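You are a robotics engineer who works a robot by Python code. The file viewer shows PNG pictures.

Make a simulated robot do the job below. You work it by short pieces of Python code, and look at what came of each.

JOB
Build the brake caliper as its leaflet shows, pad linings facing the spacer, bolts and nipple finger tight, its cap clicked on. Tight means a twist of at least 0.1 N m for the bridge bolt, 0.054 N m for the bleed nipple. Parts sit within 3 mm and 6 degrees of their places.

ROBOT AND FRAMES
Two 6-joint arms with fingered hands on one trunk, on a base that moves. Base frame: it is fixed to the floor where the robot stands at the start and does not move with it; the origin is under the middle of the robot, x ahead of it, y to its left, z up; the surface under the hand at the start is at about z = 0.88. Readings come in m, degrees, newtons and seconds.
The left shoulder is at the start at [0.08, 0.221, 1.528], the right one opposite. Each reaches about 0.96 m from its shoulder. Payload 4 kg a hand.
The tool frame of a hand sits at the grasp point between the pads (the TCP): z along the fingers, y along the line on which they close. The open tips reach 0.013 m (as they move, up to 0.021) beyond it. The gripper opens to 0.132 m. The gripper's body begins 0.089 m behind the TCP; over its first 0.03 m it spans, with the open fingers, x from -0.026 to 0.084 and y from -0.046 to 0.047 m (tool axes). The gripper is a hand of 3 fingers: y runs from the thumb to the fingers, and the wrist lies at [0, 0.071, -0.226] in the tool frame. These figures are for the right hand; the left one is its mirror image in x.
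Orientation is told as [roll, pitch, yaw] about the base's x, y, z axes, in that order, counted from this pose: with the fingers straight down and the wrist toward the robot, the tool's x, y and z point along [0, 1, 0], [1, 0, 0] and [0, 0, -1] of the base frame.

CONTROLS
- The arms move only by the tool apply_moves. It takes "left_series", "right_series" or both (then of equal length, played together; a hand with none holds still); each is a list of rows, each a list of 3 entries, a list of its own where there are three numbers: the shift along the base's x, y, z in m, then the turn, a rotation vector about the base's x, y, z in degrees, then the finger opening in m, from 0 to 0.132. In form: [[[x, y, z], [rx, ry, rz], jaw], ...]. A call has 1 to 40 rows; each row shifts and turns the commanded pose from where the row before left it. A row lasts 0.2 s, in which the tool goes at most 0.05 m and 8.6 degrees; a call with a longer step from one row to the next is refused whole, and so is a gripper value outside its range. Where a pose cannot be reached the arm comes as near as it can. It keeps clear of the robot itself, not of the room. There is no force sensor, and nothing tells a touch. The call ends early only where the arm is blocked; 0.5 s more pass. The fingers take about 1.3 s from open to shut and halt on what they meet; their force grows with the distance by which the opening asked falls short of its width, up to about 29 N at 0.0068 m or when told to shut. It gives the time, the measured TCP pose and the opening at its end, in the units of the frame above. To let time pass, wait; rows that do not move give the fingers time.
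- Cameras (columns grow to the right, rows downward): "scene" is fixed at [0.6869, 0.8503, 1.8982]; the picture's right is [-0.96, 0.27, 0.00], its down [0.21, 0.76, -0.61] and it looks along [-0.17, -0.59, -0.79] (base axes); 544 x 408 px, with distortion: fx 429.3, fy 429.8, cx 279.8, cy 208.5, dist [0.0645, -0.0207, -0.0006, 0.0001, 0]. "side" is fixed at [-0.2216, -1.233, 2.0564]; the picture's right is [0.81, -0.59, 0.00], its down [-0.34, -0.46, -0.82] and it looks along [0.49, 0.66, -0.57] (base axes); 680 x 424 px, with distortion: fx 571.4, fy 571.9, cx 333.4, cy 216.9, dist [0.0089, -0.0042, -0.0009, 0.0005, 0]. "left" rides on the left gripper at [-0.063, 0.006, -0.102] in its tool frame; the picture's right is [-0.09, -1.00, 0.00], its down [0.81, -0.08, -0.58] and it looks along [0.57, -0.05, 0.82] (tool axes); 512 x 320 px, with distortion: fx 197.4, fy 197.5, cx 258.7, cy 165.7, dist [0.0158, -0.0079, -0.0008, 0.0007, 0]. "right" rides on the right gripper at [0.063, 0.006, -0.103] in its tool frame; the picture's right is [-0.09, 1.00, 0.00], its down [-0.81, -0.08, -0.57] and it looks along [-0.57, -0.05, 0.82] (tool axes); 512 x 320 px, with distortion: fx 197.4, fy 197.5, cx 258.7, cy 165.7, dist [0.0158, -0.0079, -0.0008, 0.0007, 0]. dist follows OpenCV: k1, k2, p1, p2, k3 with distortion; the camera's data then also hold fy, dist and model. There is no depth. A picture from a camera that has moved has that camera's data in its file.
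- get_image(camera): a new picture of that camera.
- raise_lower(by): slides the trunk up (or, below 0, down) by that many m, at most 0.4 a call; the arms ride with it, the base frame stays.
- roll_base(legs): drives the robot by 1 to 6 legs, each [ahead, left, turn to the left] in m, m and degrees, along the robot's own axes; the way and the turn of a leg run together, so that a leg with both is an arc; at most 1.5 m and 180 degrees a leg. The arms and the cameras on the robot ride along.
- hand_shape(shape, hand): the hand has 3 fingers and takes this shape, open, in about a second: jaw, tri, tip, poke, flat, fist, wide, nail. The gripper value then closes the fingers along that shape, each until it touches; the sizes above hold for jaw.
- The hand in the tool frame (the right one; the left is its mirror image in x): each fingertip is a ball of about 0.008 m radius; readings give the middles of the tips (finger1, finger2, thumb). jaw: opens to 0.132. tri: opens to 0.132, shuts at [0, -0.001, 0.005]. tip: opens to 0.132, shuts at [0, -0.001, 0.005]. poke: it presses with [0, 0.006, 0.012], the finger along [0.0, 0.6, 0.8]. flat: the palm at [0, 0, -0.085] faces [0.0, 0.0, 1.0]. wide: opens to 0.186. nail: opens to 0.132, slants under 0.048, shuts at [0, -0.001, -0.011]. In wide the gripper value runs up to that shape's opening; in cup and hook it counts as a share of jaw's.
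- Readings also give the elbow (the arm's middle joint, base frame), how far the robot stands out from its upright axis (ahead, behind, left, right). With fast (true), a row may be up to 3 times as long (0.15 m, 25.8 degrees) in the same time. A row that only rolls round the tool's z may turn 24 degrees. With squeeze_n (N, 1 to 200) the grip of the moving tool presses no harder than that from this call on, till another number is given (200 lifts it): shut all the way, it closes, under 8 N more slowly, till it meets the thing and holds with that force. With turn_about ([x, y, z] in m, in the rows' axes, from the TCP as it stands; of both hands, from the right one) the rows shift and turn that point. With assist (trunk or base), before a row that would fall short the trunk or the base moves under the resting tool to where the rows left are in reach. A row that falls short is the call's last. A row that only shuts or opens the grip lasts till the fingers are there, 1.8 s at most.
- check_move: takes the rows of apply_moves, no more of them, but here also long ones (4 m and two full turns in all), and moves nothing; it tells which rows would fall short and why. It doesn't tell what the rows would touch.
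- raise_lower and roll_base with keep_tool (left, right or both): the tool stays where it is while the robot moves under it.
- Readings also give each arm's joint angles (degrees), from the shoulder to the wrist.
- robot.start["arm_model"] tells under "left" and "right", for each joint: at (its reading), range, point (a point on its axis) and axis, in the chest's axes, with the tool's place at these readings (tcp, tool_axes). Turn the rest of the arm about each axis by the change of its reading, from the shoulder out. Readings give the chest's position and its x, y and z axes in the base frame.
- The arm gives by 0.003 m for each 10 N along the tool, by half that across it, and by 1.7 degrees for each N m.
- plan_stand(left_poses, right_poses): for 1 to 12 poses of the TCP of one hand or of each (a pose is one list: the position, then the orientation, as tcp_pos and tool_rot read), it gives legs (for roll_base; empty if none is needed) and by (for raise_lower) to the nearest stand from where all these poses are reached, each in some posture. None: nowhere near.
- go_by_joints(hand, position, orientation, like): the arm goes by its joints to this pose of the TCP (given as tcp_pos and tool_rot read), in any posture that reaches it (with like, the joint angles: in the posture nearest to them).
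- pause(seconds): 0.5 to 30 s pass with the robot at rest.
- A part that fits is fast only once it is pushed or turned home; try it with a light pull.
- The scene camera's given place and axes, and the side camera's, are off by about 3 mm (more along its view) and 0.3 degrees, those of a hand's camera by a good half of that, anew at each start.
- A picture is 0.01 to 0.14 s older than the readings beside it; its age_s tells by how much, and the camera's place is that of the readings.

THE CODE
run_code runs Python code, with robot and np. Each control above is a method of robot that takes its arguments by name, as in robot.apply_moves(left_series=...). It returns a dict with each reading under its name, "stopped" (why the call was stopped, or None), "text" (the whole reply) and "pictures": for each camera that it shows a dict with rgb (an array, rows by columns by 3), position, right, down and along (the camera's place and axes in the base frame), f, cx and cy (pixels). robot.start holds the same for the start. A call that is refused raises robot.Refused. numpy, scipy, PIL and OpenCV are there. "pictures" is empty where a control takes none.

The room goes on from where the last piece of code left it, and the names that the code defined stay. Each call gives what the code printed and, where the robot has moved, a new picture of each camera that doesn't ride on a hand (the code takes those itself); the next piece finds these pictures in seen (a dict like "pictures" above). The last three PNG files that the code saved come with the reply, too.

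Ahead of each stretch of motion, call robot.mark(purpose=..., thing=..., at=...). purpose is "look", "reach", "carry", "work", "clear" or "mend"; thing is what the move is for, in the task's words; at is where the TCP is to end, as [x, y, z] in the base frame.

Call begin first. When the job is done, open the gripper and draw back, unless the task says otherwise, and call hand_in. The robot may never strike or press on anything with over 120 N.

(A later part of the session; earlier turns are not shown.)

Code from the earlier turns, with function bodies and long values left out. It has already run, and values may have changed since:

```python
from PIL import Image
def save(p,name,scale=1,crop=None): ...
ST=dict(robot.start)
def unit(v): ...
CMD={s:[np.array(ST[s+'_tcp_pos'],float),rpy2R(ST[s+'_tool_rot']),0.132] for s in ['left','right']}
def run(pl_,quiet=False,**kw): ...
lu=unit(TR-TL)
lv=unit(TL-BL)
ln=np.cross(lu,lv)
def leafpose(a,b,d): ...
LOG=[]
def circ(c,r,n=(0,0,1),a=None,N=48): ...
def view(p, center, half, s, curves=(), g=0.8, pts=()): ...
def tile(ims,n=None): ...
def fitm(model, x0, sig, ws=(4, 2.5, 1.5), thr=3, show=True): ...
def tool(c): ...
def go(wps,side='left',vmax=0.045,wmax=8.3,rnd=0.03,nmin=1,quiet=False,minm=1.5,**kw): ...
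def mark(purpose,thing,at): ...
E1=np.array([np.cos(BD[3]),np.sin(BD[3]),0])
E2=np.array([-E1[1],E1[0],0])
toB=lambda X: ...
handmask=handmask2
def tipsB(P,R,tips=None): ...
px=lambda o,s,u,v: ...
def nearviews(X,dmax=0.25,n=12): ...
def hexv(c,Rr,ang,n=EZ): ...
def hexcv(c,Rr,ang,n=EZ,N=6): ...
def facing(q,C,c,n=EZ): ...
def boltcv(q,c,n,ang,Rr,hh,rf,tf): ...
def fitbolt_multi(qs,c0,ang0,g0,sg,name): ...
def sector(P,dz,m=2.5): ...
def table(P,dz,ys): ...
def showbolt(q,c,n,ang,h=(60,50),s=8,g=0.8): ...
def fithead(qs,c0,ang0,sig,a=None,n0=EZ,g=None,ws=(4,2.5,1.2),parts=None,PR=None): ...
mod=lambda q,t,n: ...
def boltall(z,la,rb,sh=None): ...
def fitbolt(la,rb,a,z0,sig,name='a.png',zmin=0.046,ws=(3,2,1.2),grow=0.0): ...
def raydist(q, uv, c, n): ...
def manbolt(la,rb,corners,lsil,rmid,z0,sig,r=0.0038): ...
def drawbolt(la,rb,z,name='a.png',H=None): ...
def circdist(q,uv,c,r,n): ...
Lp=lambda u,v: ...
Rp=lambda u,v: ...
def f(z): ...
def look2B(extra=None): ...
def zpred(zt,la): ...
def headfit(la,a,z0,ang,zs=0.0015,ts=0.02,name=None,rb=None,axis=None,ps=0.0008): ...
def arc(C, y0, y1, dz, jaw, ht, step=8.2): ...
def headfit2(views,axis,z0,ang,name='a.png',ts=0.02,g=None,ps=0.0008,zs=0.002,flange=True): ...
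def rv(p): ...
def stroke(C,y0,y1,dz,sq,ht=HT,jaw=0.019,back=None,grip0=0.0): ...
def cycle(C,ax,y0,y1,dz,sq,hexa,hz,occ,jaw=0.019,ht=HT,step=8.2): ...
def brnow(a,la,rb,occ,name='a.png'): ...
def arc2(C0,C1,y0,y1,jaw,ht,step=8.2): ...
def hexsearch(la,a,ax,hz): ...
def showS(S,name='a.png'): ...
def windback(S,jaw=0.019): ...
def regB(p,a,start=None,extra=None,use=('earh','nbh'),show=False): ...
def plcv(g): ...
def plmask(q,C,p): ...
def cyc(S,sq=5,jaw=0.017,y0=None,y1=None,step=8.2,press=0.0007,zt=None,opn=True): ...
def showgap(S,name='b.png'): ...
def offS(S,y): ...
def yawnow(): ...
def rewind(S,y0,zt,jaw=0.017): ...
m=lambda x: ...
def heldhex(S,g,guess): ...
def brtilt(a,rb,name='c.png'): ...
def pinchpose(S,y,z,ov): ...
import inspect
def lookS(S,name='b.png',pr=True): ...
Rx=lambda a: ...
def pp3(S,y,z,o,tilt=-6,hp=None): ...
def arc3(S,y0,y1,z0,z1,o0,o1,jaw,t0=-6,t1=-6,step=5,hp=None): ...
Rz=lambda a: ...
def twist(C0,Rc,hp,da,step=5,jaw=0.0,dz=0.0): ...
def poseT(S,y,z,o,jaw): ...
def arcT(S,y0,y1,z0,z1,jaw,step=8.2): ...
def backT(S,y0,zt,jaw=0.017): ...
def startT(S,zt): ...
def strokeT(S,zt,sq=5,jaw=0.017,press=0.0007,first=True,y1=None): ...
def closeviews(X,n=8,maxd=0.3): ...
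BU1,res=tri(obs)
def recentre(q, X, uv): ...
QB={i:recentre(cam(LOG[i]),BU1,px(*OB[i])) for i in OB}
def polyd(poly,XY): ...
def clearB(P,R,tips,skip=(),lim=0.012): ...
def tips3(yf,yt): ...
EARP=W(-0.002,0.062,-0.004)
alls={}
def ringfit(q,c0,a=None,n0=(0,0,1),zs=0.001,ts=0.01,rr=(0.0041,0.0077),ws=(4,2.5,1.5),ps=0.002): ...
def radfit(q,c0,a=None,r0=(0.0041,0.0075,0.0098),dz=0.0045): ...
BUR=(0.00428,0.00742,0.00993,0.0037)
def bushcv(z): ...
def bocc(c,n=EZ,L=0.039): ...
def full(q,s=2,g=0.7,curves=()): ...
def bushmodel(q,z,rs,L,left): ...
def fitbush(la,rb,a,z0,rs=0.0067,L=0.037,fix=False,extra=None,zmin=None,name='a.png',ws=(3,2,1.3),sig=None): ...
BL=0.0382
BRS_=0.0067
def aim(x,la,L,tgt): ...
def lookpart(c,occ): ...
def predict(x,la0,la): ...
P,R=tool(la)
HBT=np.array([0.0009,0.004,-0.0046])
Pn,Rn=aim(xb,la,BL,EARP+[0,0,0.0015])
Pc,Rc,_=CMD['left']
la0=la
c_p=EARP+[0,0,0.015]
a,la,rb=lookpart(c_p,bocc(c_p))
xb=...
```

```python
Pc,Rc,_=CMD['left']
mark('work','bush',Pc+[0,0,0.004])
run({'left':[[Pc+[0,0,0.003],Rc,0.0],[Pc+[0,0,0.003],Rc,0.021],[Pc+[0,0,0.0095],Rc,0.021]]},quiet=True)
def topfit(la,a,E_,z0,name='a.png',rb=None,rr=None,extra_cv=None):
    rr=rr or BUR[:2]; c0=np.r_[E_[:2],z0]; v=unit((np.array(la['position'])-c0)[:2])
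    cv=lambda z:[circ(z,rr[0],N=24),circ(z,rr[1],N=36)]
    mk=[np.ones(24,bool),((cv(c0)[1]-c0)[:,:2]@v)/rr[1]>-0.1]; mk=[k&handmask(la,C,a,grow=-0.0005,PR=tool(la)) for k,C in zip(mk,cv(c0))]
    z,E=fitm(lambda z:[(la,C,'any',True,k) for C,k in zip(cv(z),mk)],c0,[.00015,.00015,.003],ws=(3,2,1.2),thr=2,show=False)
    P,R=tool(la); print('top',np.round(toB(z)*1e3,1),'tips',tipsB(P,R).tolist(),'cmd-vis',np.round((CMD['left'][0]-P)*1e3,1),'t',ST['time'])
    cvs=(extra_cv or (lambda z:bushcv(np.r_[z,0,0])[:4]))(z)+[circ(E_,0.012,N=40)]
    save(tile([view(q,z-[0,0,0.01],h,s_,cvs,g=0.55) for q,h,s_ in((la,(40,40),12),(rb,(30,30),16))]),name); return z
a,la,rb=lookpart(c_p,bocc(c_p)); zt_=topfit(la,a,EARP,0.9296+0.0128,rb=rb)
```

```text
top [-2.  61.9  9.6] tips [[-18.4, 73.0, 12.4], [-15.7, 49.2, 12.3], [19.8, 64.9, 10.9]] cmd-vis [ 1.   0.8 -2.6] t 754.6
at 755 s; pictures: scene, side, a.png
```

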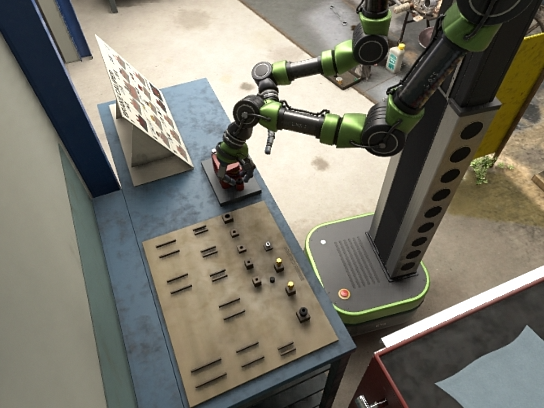

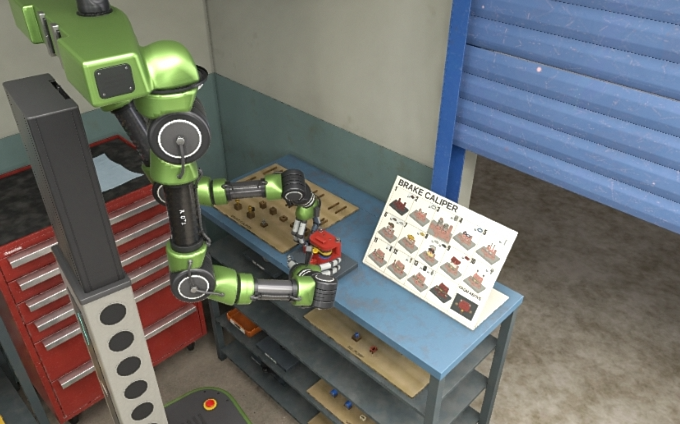

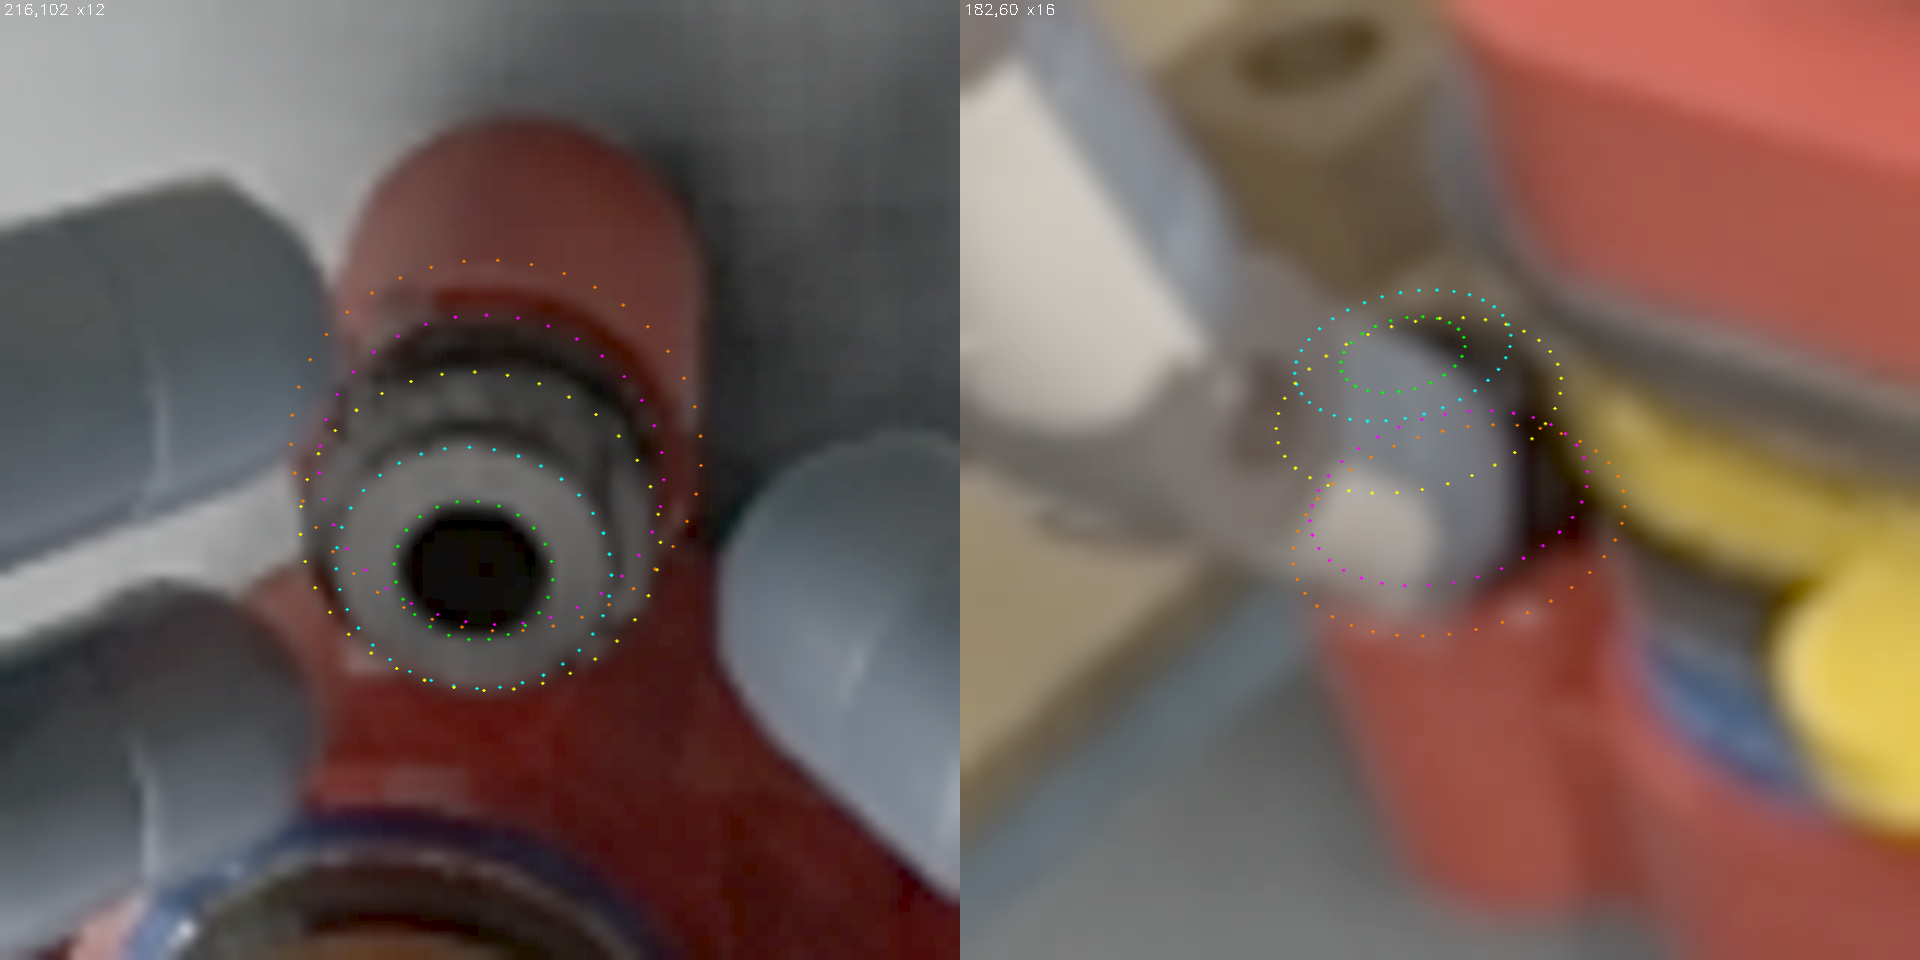

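```python
Pc,Rc,_=CMD['left']; Pp=Pc-[0,0,0.001]
run({'left':[[Pp,Rc,0.0],[Pp-[0,0,0.003],Rc,0.0],[Pp-[0,0,0.0055],Rc,0.0],[Pp-[0,0,0.007],Rc,0.0]]},quiet=True,squeeze_n=18)
a,la,rb=lookpart(zt_,bocc(zt_)); zt_=topfit(la,a,EARP,zt_[2],rb=rb); print(ST['left_fingertips'])
```

```text
top [-1.9 62.   8.6] tips [[-10.8, 74.2, 8.1], [-10.2, 49.9, 7.4], [13.1, 63.0, 7.9]] cmd-vis [-0.1  0.8 -6.9] t 755.8
[[-0.0123, 0.0117, 0.0051], [0.0119, 0.0133, 0.0059], [0.0011, -0.011, 0.0036]]
at 756 s; pictures: scene, side, a.png
```

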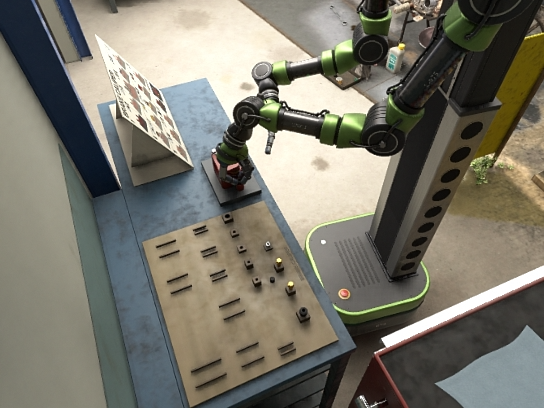

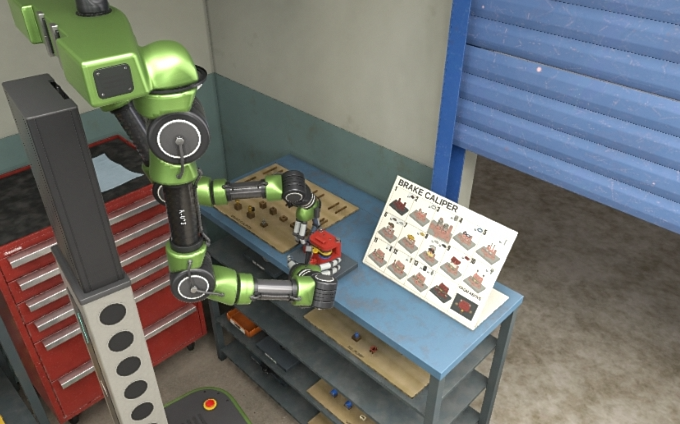

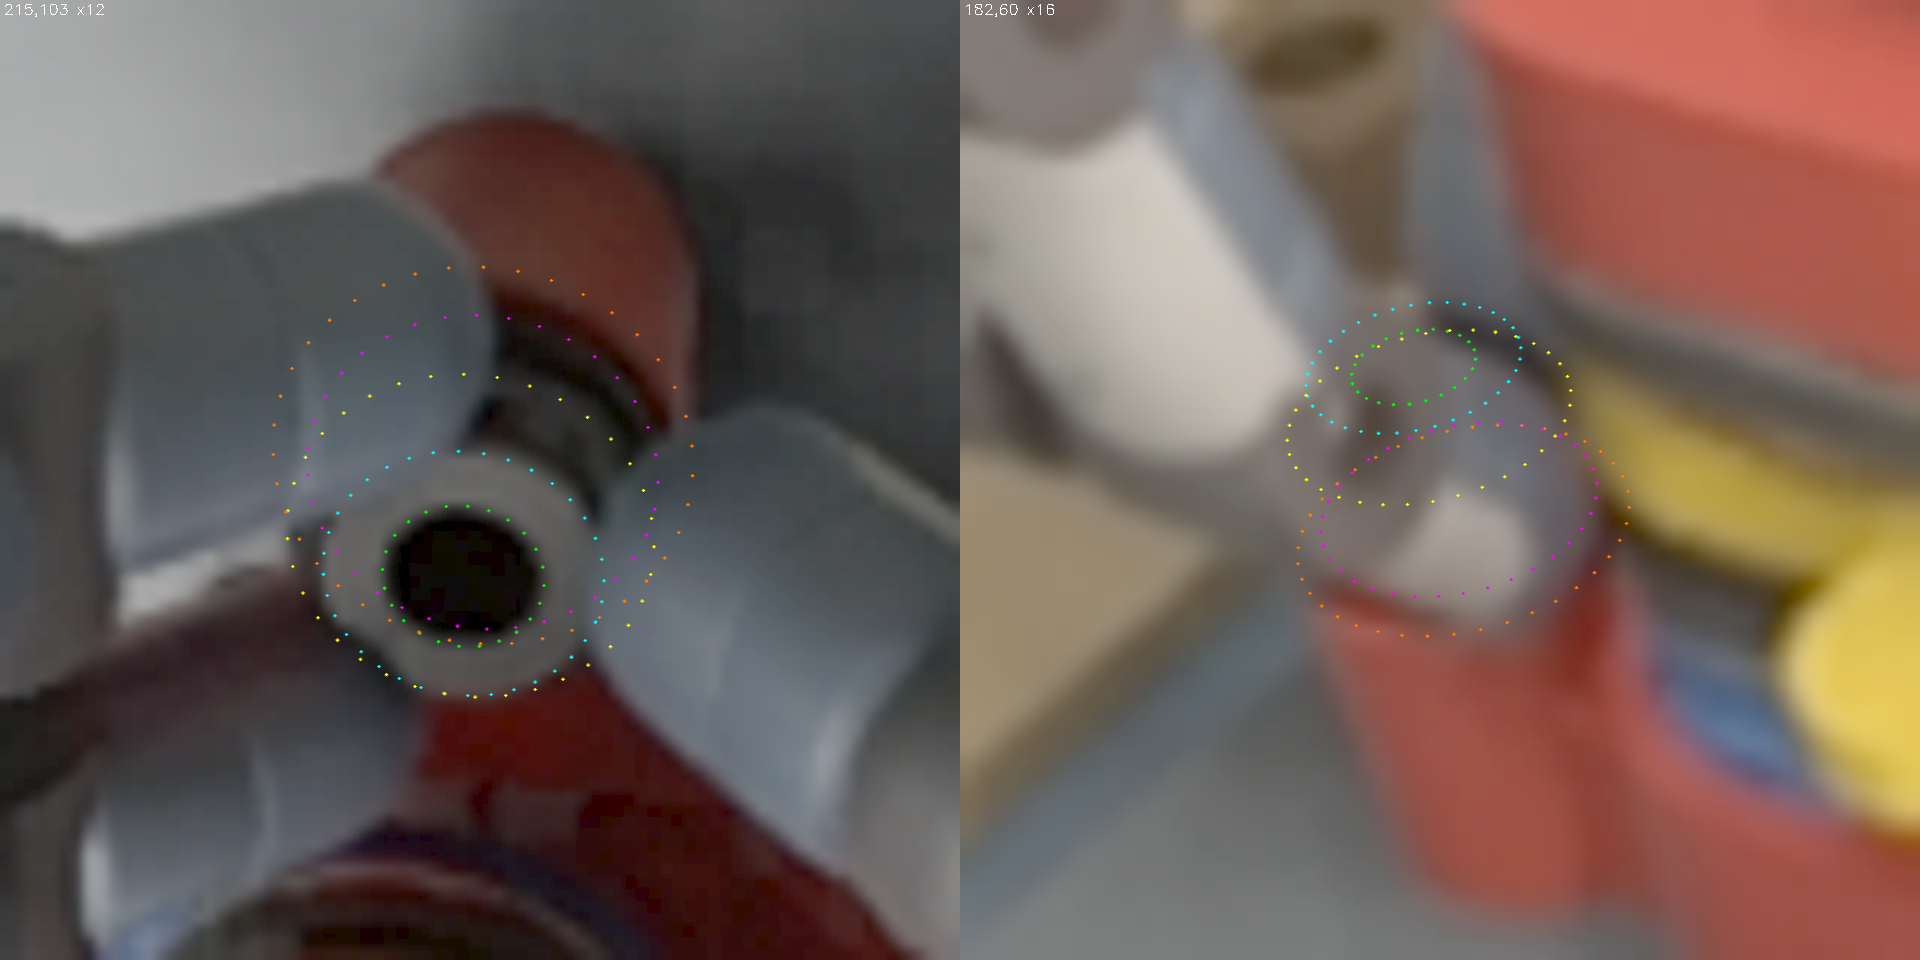

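```python
Pc,Rc,_=CMD['left']
run({'left':[[Pc-[0,0,0.0025],Rc,0.0],[Pc-[0,0,0.0025],Rc,0.0]]},quiet=True)
a,la,rb=lookpart(zt_,bocc(zt_)); zt_=topfit(la,a,EARP,zt_[2],rb=rb,name='b.png')
P,R=tool(la); up_=(P[2]-0.0017)-CMD['left'][0][2]+0.0028; print('up',up_)
Pc,Rc,_=CMD['left']; run({'left':[[Pc+[0,0,up_*t],Rc,0.0] for t in (0.4,0.8,1)]},quiet=True)
a,la,rb=lookpart(zt_,bocc(zt_)); z2=topfit(la,a,EARP,zt_[2],rb=rb); print(ST['left_fingertips'])
```

```text
top [-2.8 62.1  8.8] tips [[-9.2, 73.3, 6.0], [-8.4, 50.1, 6.3], [11.3, 63.9, 5.7]] cmd-vis [ 0.9  1.2 -6.4] t 756.8
up 0.007535325596462725
top [-3.3 62.2 10.2] tips [[-10.0, 74.1, 6.6], [-8.5, 50.4, 6.2], [8.9, 63.2, 7.0]] cmd-vis [ 0.7  1.2 -0.5] t 758.1
[[-0.0122, 0.01, 0.0053], [0.0115, 0.0107, 0.0055], [0.0004, -0.0077, 0.0034]]
at 758 s; pictures: scene, side, b.png, a.png
```

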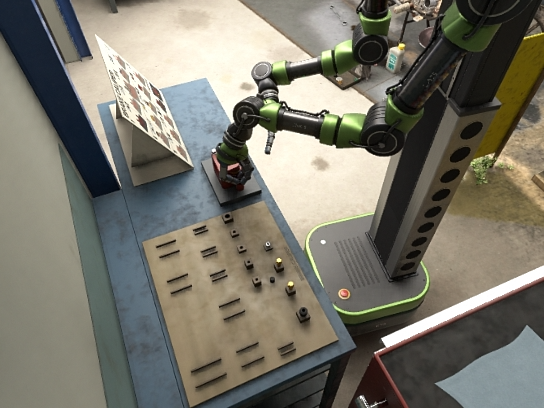

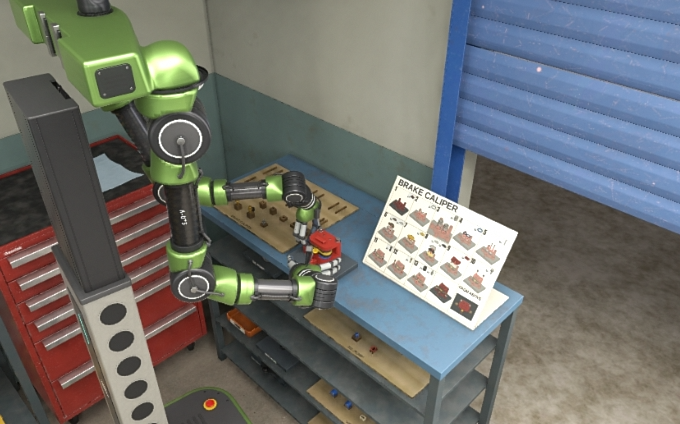

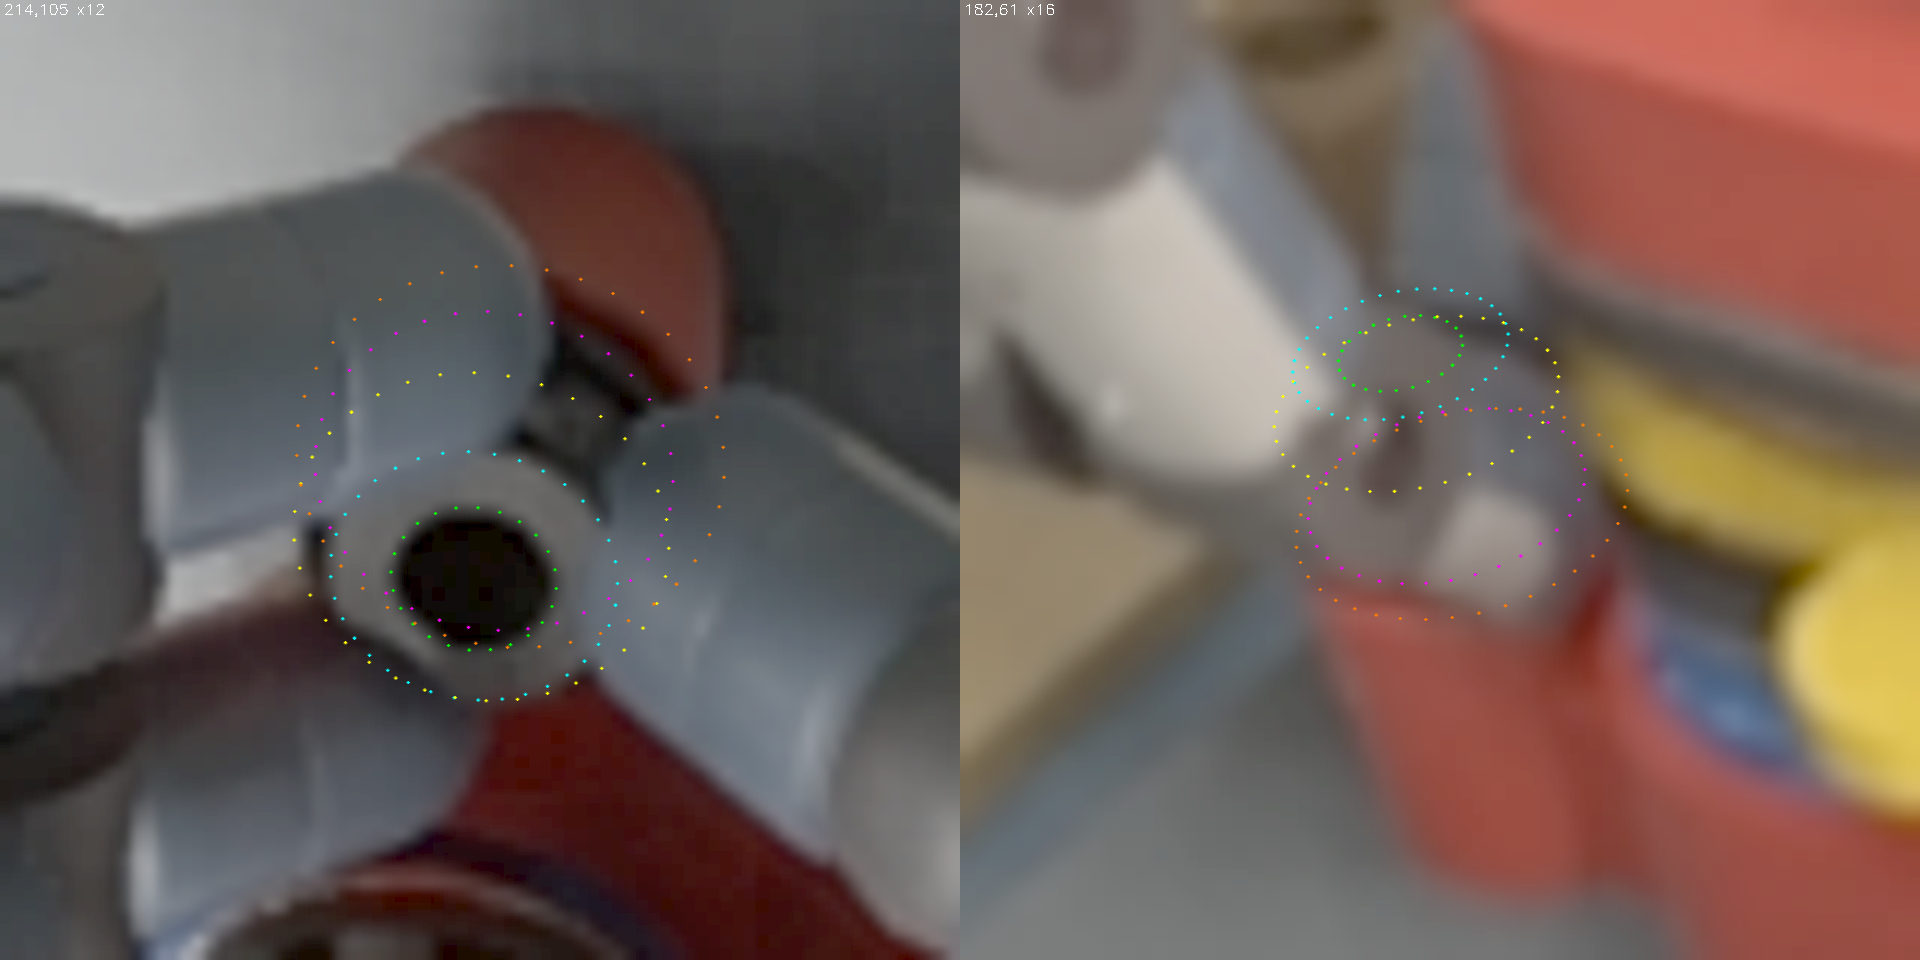

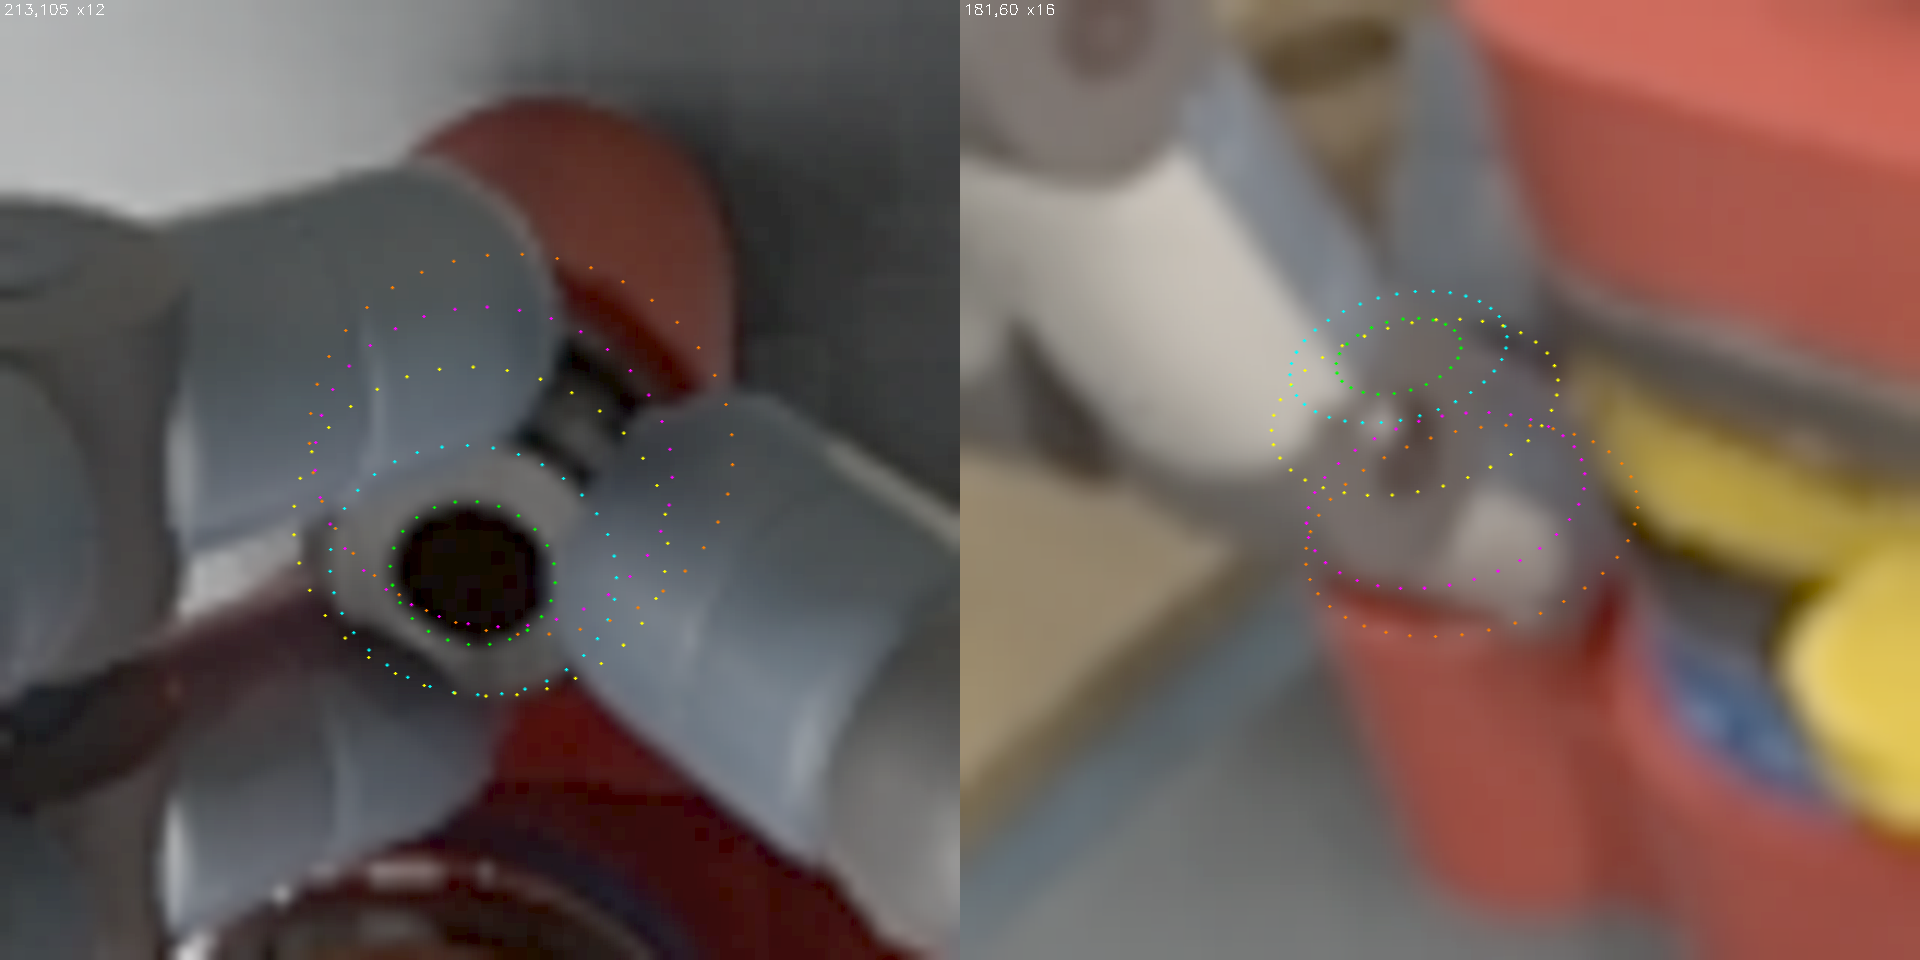

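```python
Pc,Rc,_=CMD['left']
run({'left':[[Pc-[0,0,0.003],Rc,0.0],[Pc-[0,0,0.002],Rc,0.022]]},quiet=True)
a,la,rb=lookpart(zt_,bocc(zt_)); z2=topfit(la,a,EARP,zt_[2],rb=rb); print(ST['left_fingertips'])
```

```text
top [-2.4 62.1  8.2] tips [[-15.1, 75.0, 6.3], [-13.1, 50.7, 5.8], [15.2, 65.8, 6.0]] cmd-vis [ 1.   0.1 -1.3] t 759.1
[[-0.0124, 0.0151, 0.0048], [0.012, 0.0152, 0.0051], [-0.0005, -0.0142, 0.0028]]
at 759 s; pictures: scene, side, a.png
```

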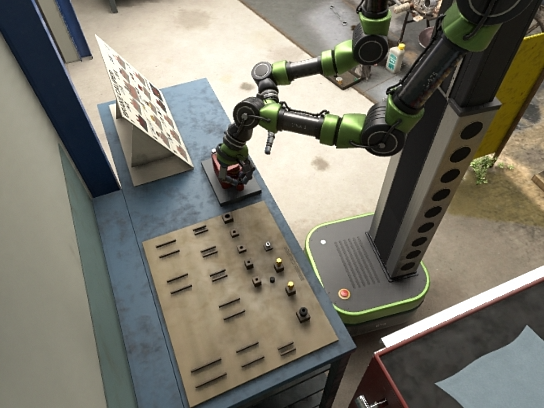

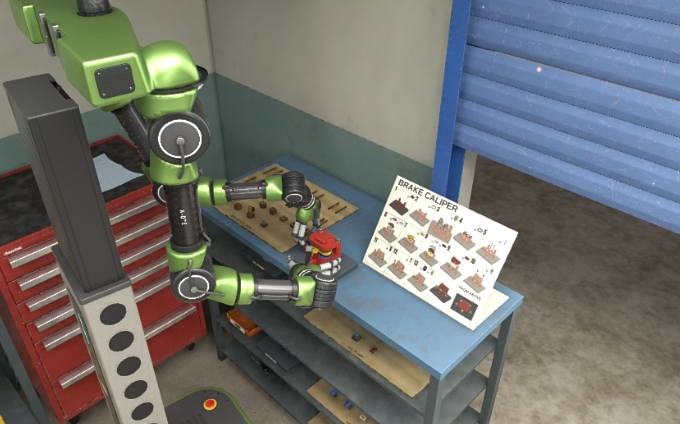

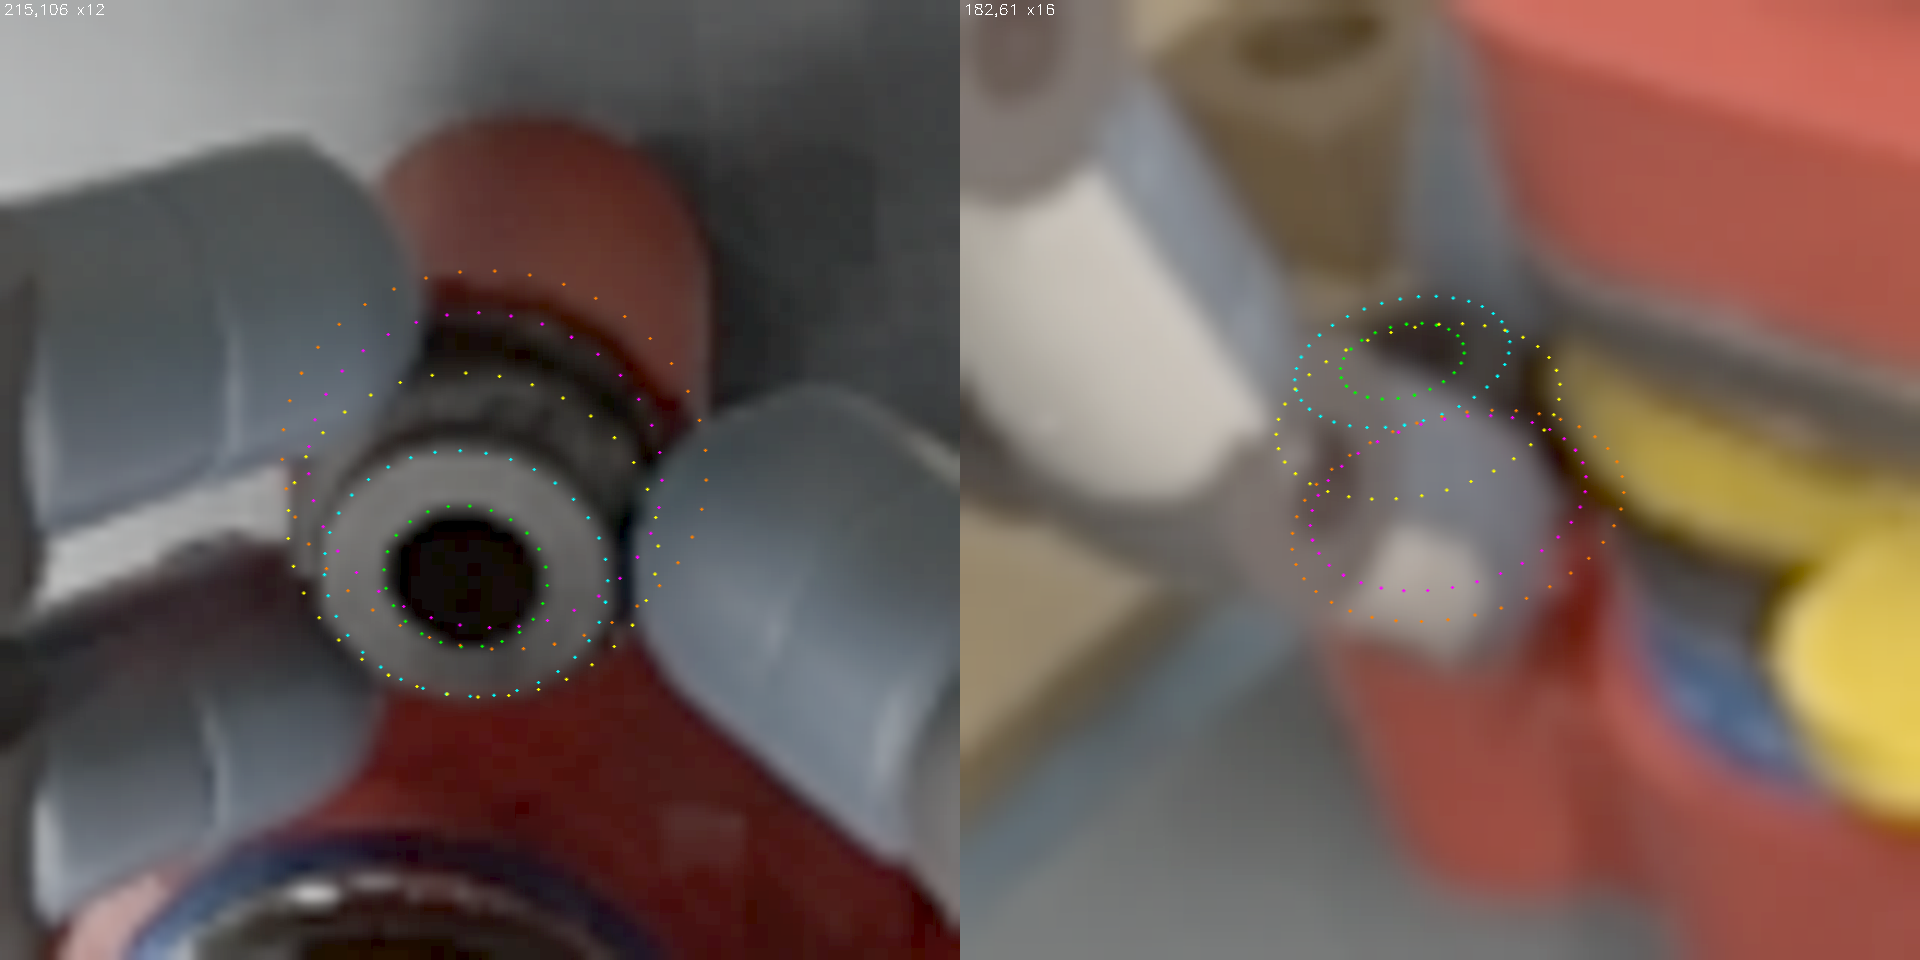

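```python
Pc,Rc,_=CMD['left']
run({'left':[[Pc+[0,0,0.0005],Rc,0.0],[Pc+[0,0,0.003],Rc,0.0],[Pc+[0,0,0.0055],Rc,0.0]]},quiet=True,squeeze_n=3)
a,la,rb=lookpart(zt_,bocc(zt_)); z2=topfit(la,a,EARP,zt_[2]+0.001,rb=rb); print(ST['left_fingertips'])
```

```text
top [-2.5 62.  14. ] tips [[-13.0, 73.4, 11.2], [-13.0, 49.9, 9.2], [14.1, 64.3, 8.8]] cmd-vis [ 1.   1.  -0.5] t 760.7
[[-0.0115, 0.0129, 0.0044], [0.0119, 0.0149, 0.0063], [0.0, -0.0133, 0.0048]]
at 761 s; pictures: scene, side, a.png
```

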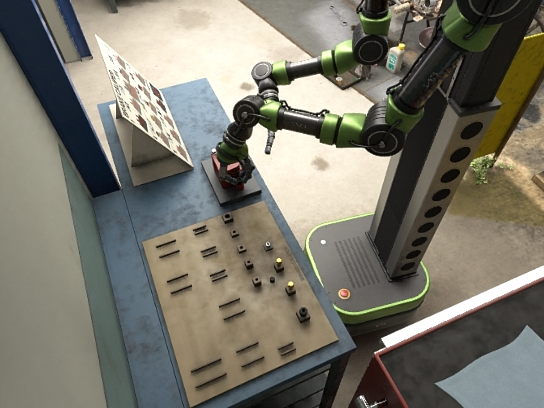

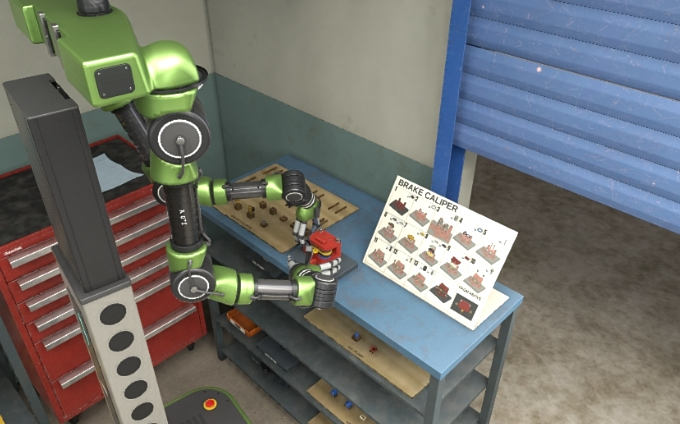

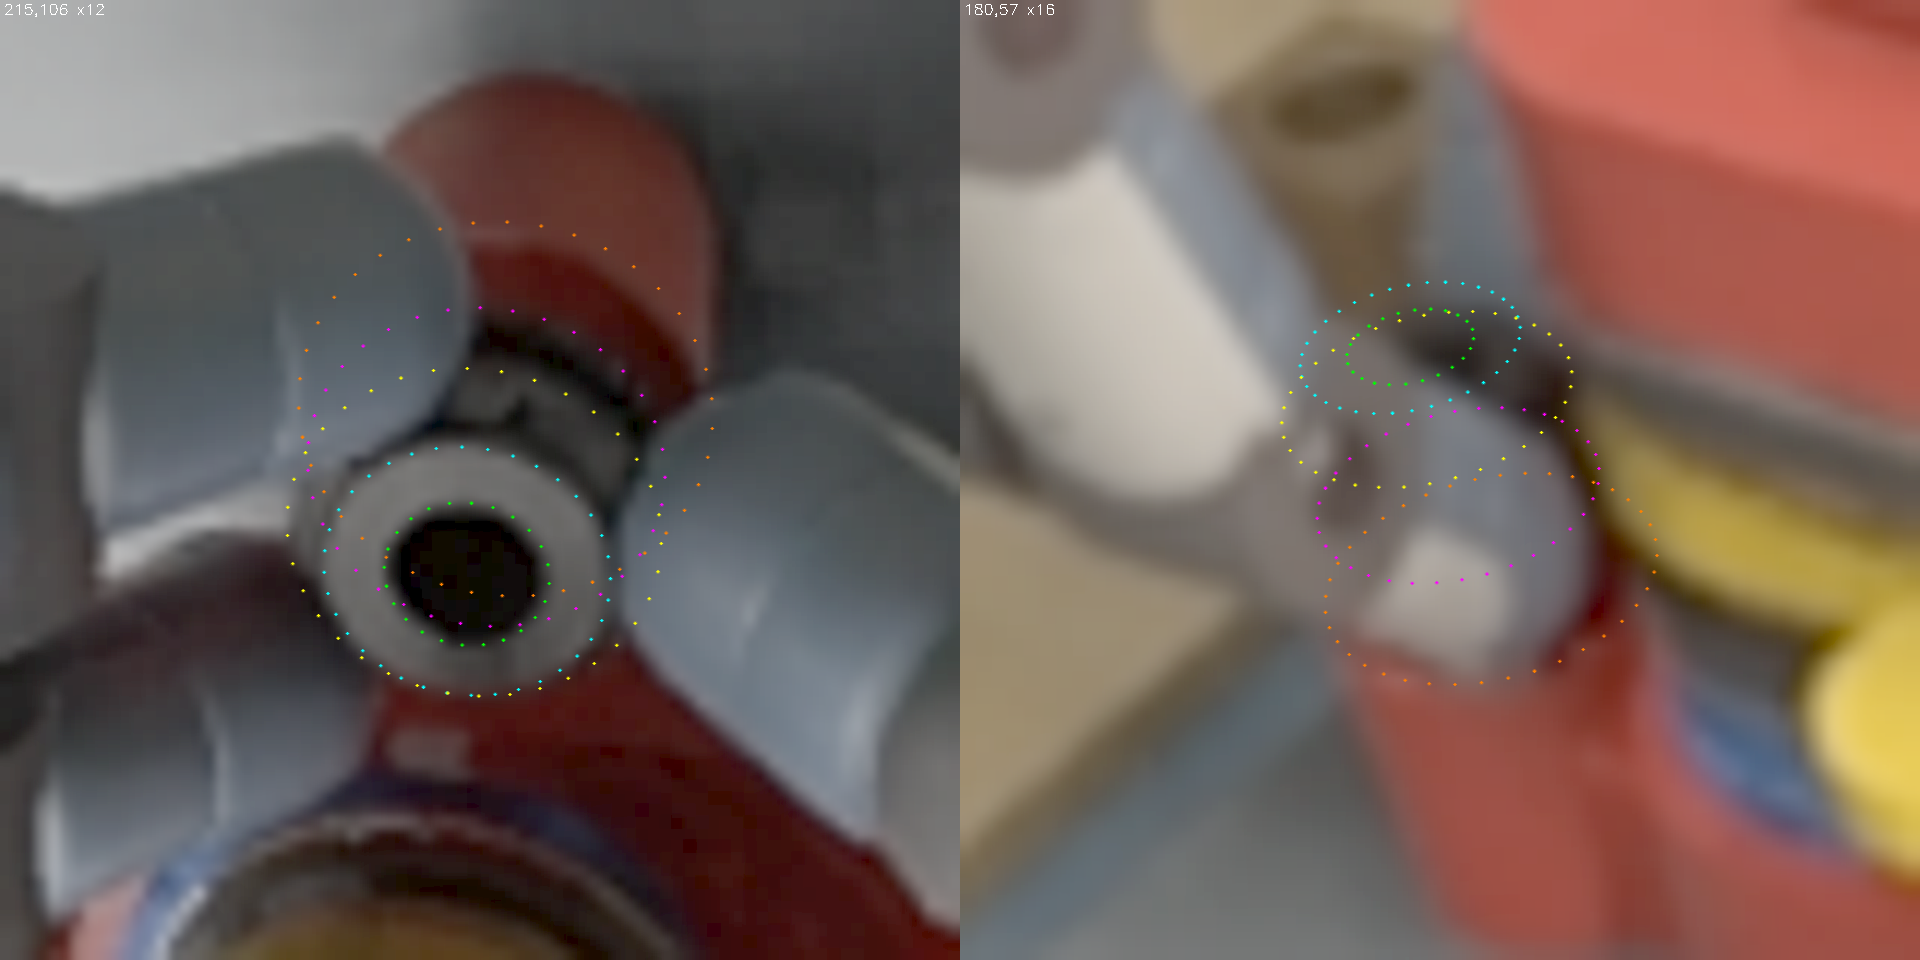

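```python
ims=[]
for i in (257,158,184):
    q=QB[i]
    ims.append(view(q,BU1-[0,0,0.012],(26,26),12,[circ(BU1-[0,0,dz],0.0099,N=40) for dz in (0.0105,0.012,0.014)],g=0.4))
for i in (257,158,184):
    ims.append(view(QB[i],BU1-[0,0,0.012],(26,26),12,[],g=0.4))
save(tile(ims,3),'a.png')
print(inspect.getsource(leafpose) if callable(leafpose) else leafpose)
print([ (k,v[-1][0]) for k,v in alls.items() if v[-1][0]<40])
```

```text
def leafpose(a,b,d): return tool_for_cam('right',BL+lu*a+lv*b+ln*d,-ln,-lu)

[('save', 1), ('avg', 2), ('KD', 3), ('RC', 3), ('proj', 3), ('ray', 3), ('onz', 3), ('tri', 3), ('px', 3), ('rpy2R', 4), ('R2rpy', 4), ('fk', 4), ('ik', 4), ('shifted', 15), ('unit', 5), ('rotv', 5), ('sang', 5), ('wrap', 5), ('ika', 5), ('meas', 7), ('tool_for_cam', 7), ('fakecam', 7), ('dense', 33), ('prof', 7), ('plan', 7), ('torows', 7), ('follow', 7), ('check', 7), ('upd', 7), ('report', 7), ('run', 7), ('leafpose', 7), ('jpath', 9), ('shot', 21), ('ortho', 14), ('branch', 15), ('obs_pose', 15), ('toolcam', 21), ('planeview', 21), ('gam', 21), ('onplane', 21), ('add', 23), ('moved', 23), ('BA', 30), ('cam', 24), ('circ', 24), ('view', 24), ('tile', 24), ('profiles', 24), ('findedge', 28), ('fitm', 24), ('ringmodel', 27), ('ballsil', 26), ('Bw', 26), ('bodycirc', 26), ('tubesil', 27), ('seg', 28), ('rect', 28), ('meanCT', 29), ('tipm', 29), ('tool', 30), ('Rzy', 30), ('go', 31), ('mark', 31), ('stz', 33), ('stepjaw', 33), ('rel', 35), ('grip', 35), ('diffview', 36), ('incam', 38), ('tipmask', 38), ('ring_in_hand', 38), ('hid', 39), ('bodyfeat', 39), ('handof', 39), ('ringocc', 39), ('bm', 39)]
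at 761 s; pictures: a.png
```

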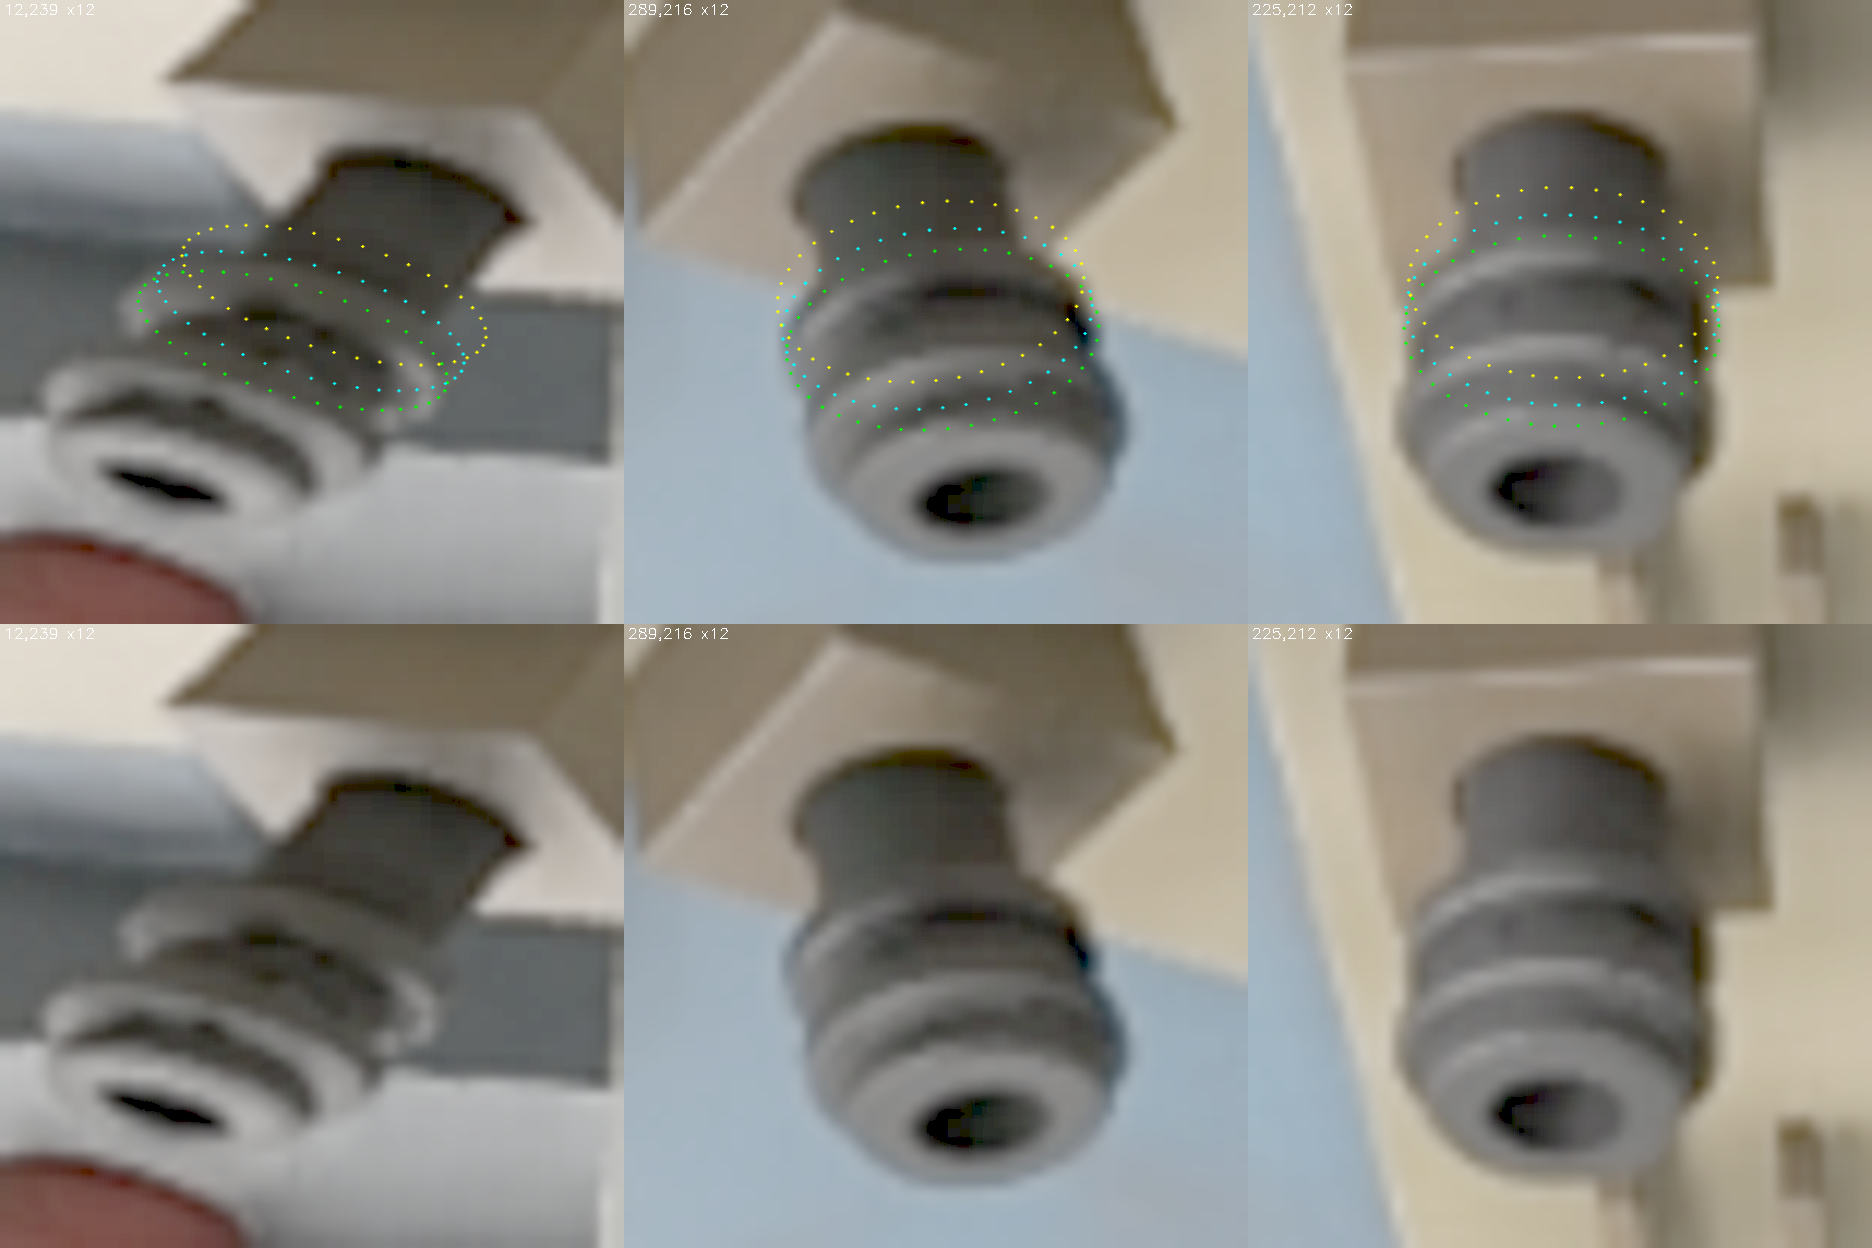

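```python
print(BL,lu,lv,ln)
for p in LOG[:24]:
    if 'side' in p: print(p['i'],p['side'],np.round([(np.array(p['position'])-BL)@v for v in (lu,lv,ln)],3), np.round(np.array(p['along'])@ln,2))
```

```text
0.0382 [ 0.1345 -0.9909  0.0048] [0.4849 0.0661 0.8721] [-0.8644 -0.115   0.4894]
0 right [0.394 1.186 0.039] -1.0
1 right [0.585 1.188 0.033] -1.0
2 left [-0.17   1.306  0.088] -0.63
3 right [0.269 1.174 0.267] -0.78
4 left [-0.164  1.333  0.04 ] -0.64
5 right [0.276 1.203 0.218] -0.78
6 left [-0.163  1.203 -0.037] -0.63
7 right [0.278 1.072 0.142] -0.78
8 left [-0.163  1.203 -0.037] -0.63
9 left [-0.163  1.203 -0.037] -0.63
10 left [-0.163  1.203 -0.037] -0.63
11 left [-0.163  1.203 -0.037] -0.63
12 left [-0.118  1.117 -0.035] -0.95
13 right [0.278 1.072 0.143] -0.78
14 left [-0.1    1.116 -0.023] -0.89
15 left [-0.102  1.105 -0.028] -0.89
16 left [-0.102  1.107 -0.028] -0.89
17 left [-0.101  1.124 -0.021] -0.89
18 left [0.098 1.137 0.023] -0.33
19 right [0.278 1.072 0.143] -0.78
20 left [0.099 1.13  0.016] -0.33
21 right [0.278 1.072 0.143] -0.78
22 left [0.098 1.13  0.015] -0.33
23 right [0.278 1.072 0.143] -0.78
at 761 s; pictures: none, as the robot has not moved
```

```python
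save(tile([np.array(Image.fromarray(LOG[i]['rgb']).resize((1536,960),Image.BICUBIC)) for i in (5,13)],1),'a.png')
```

```text
at 761 s; pictures: a.png
```

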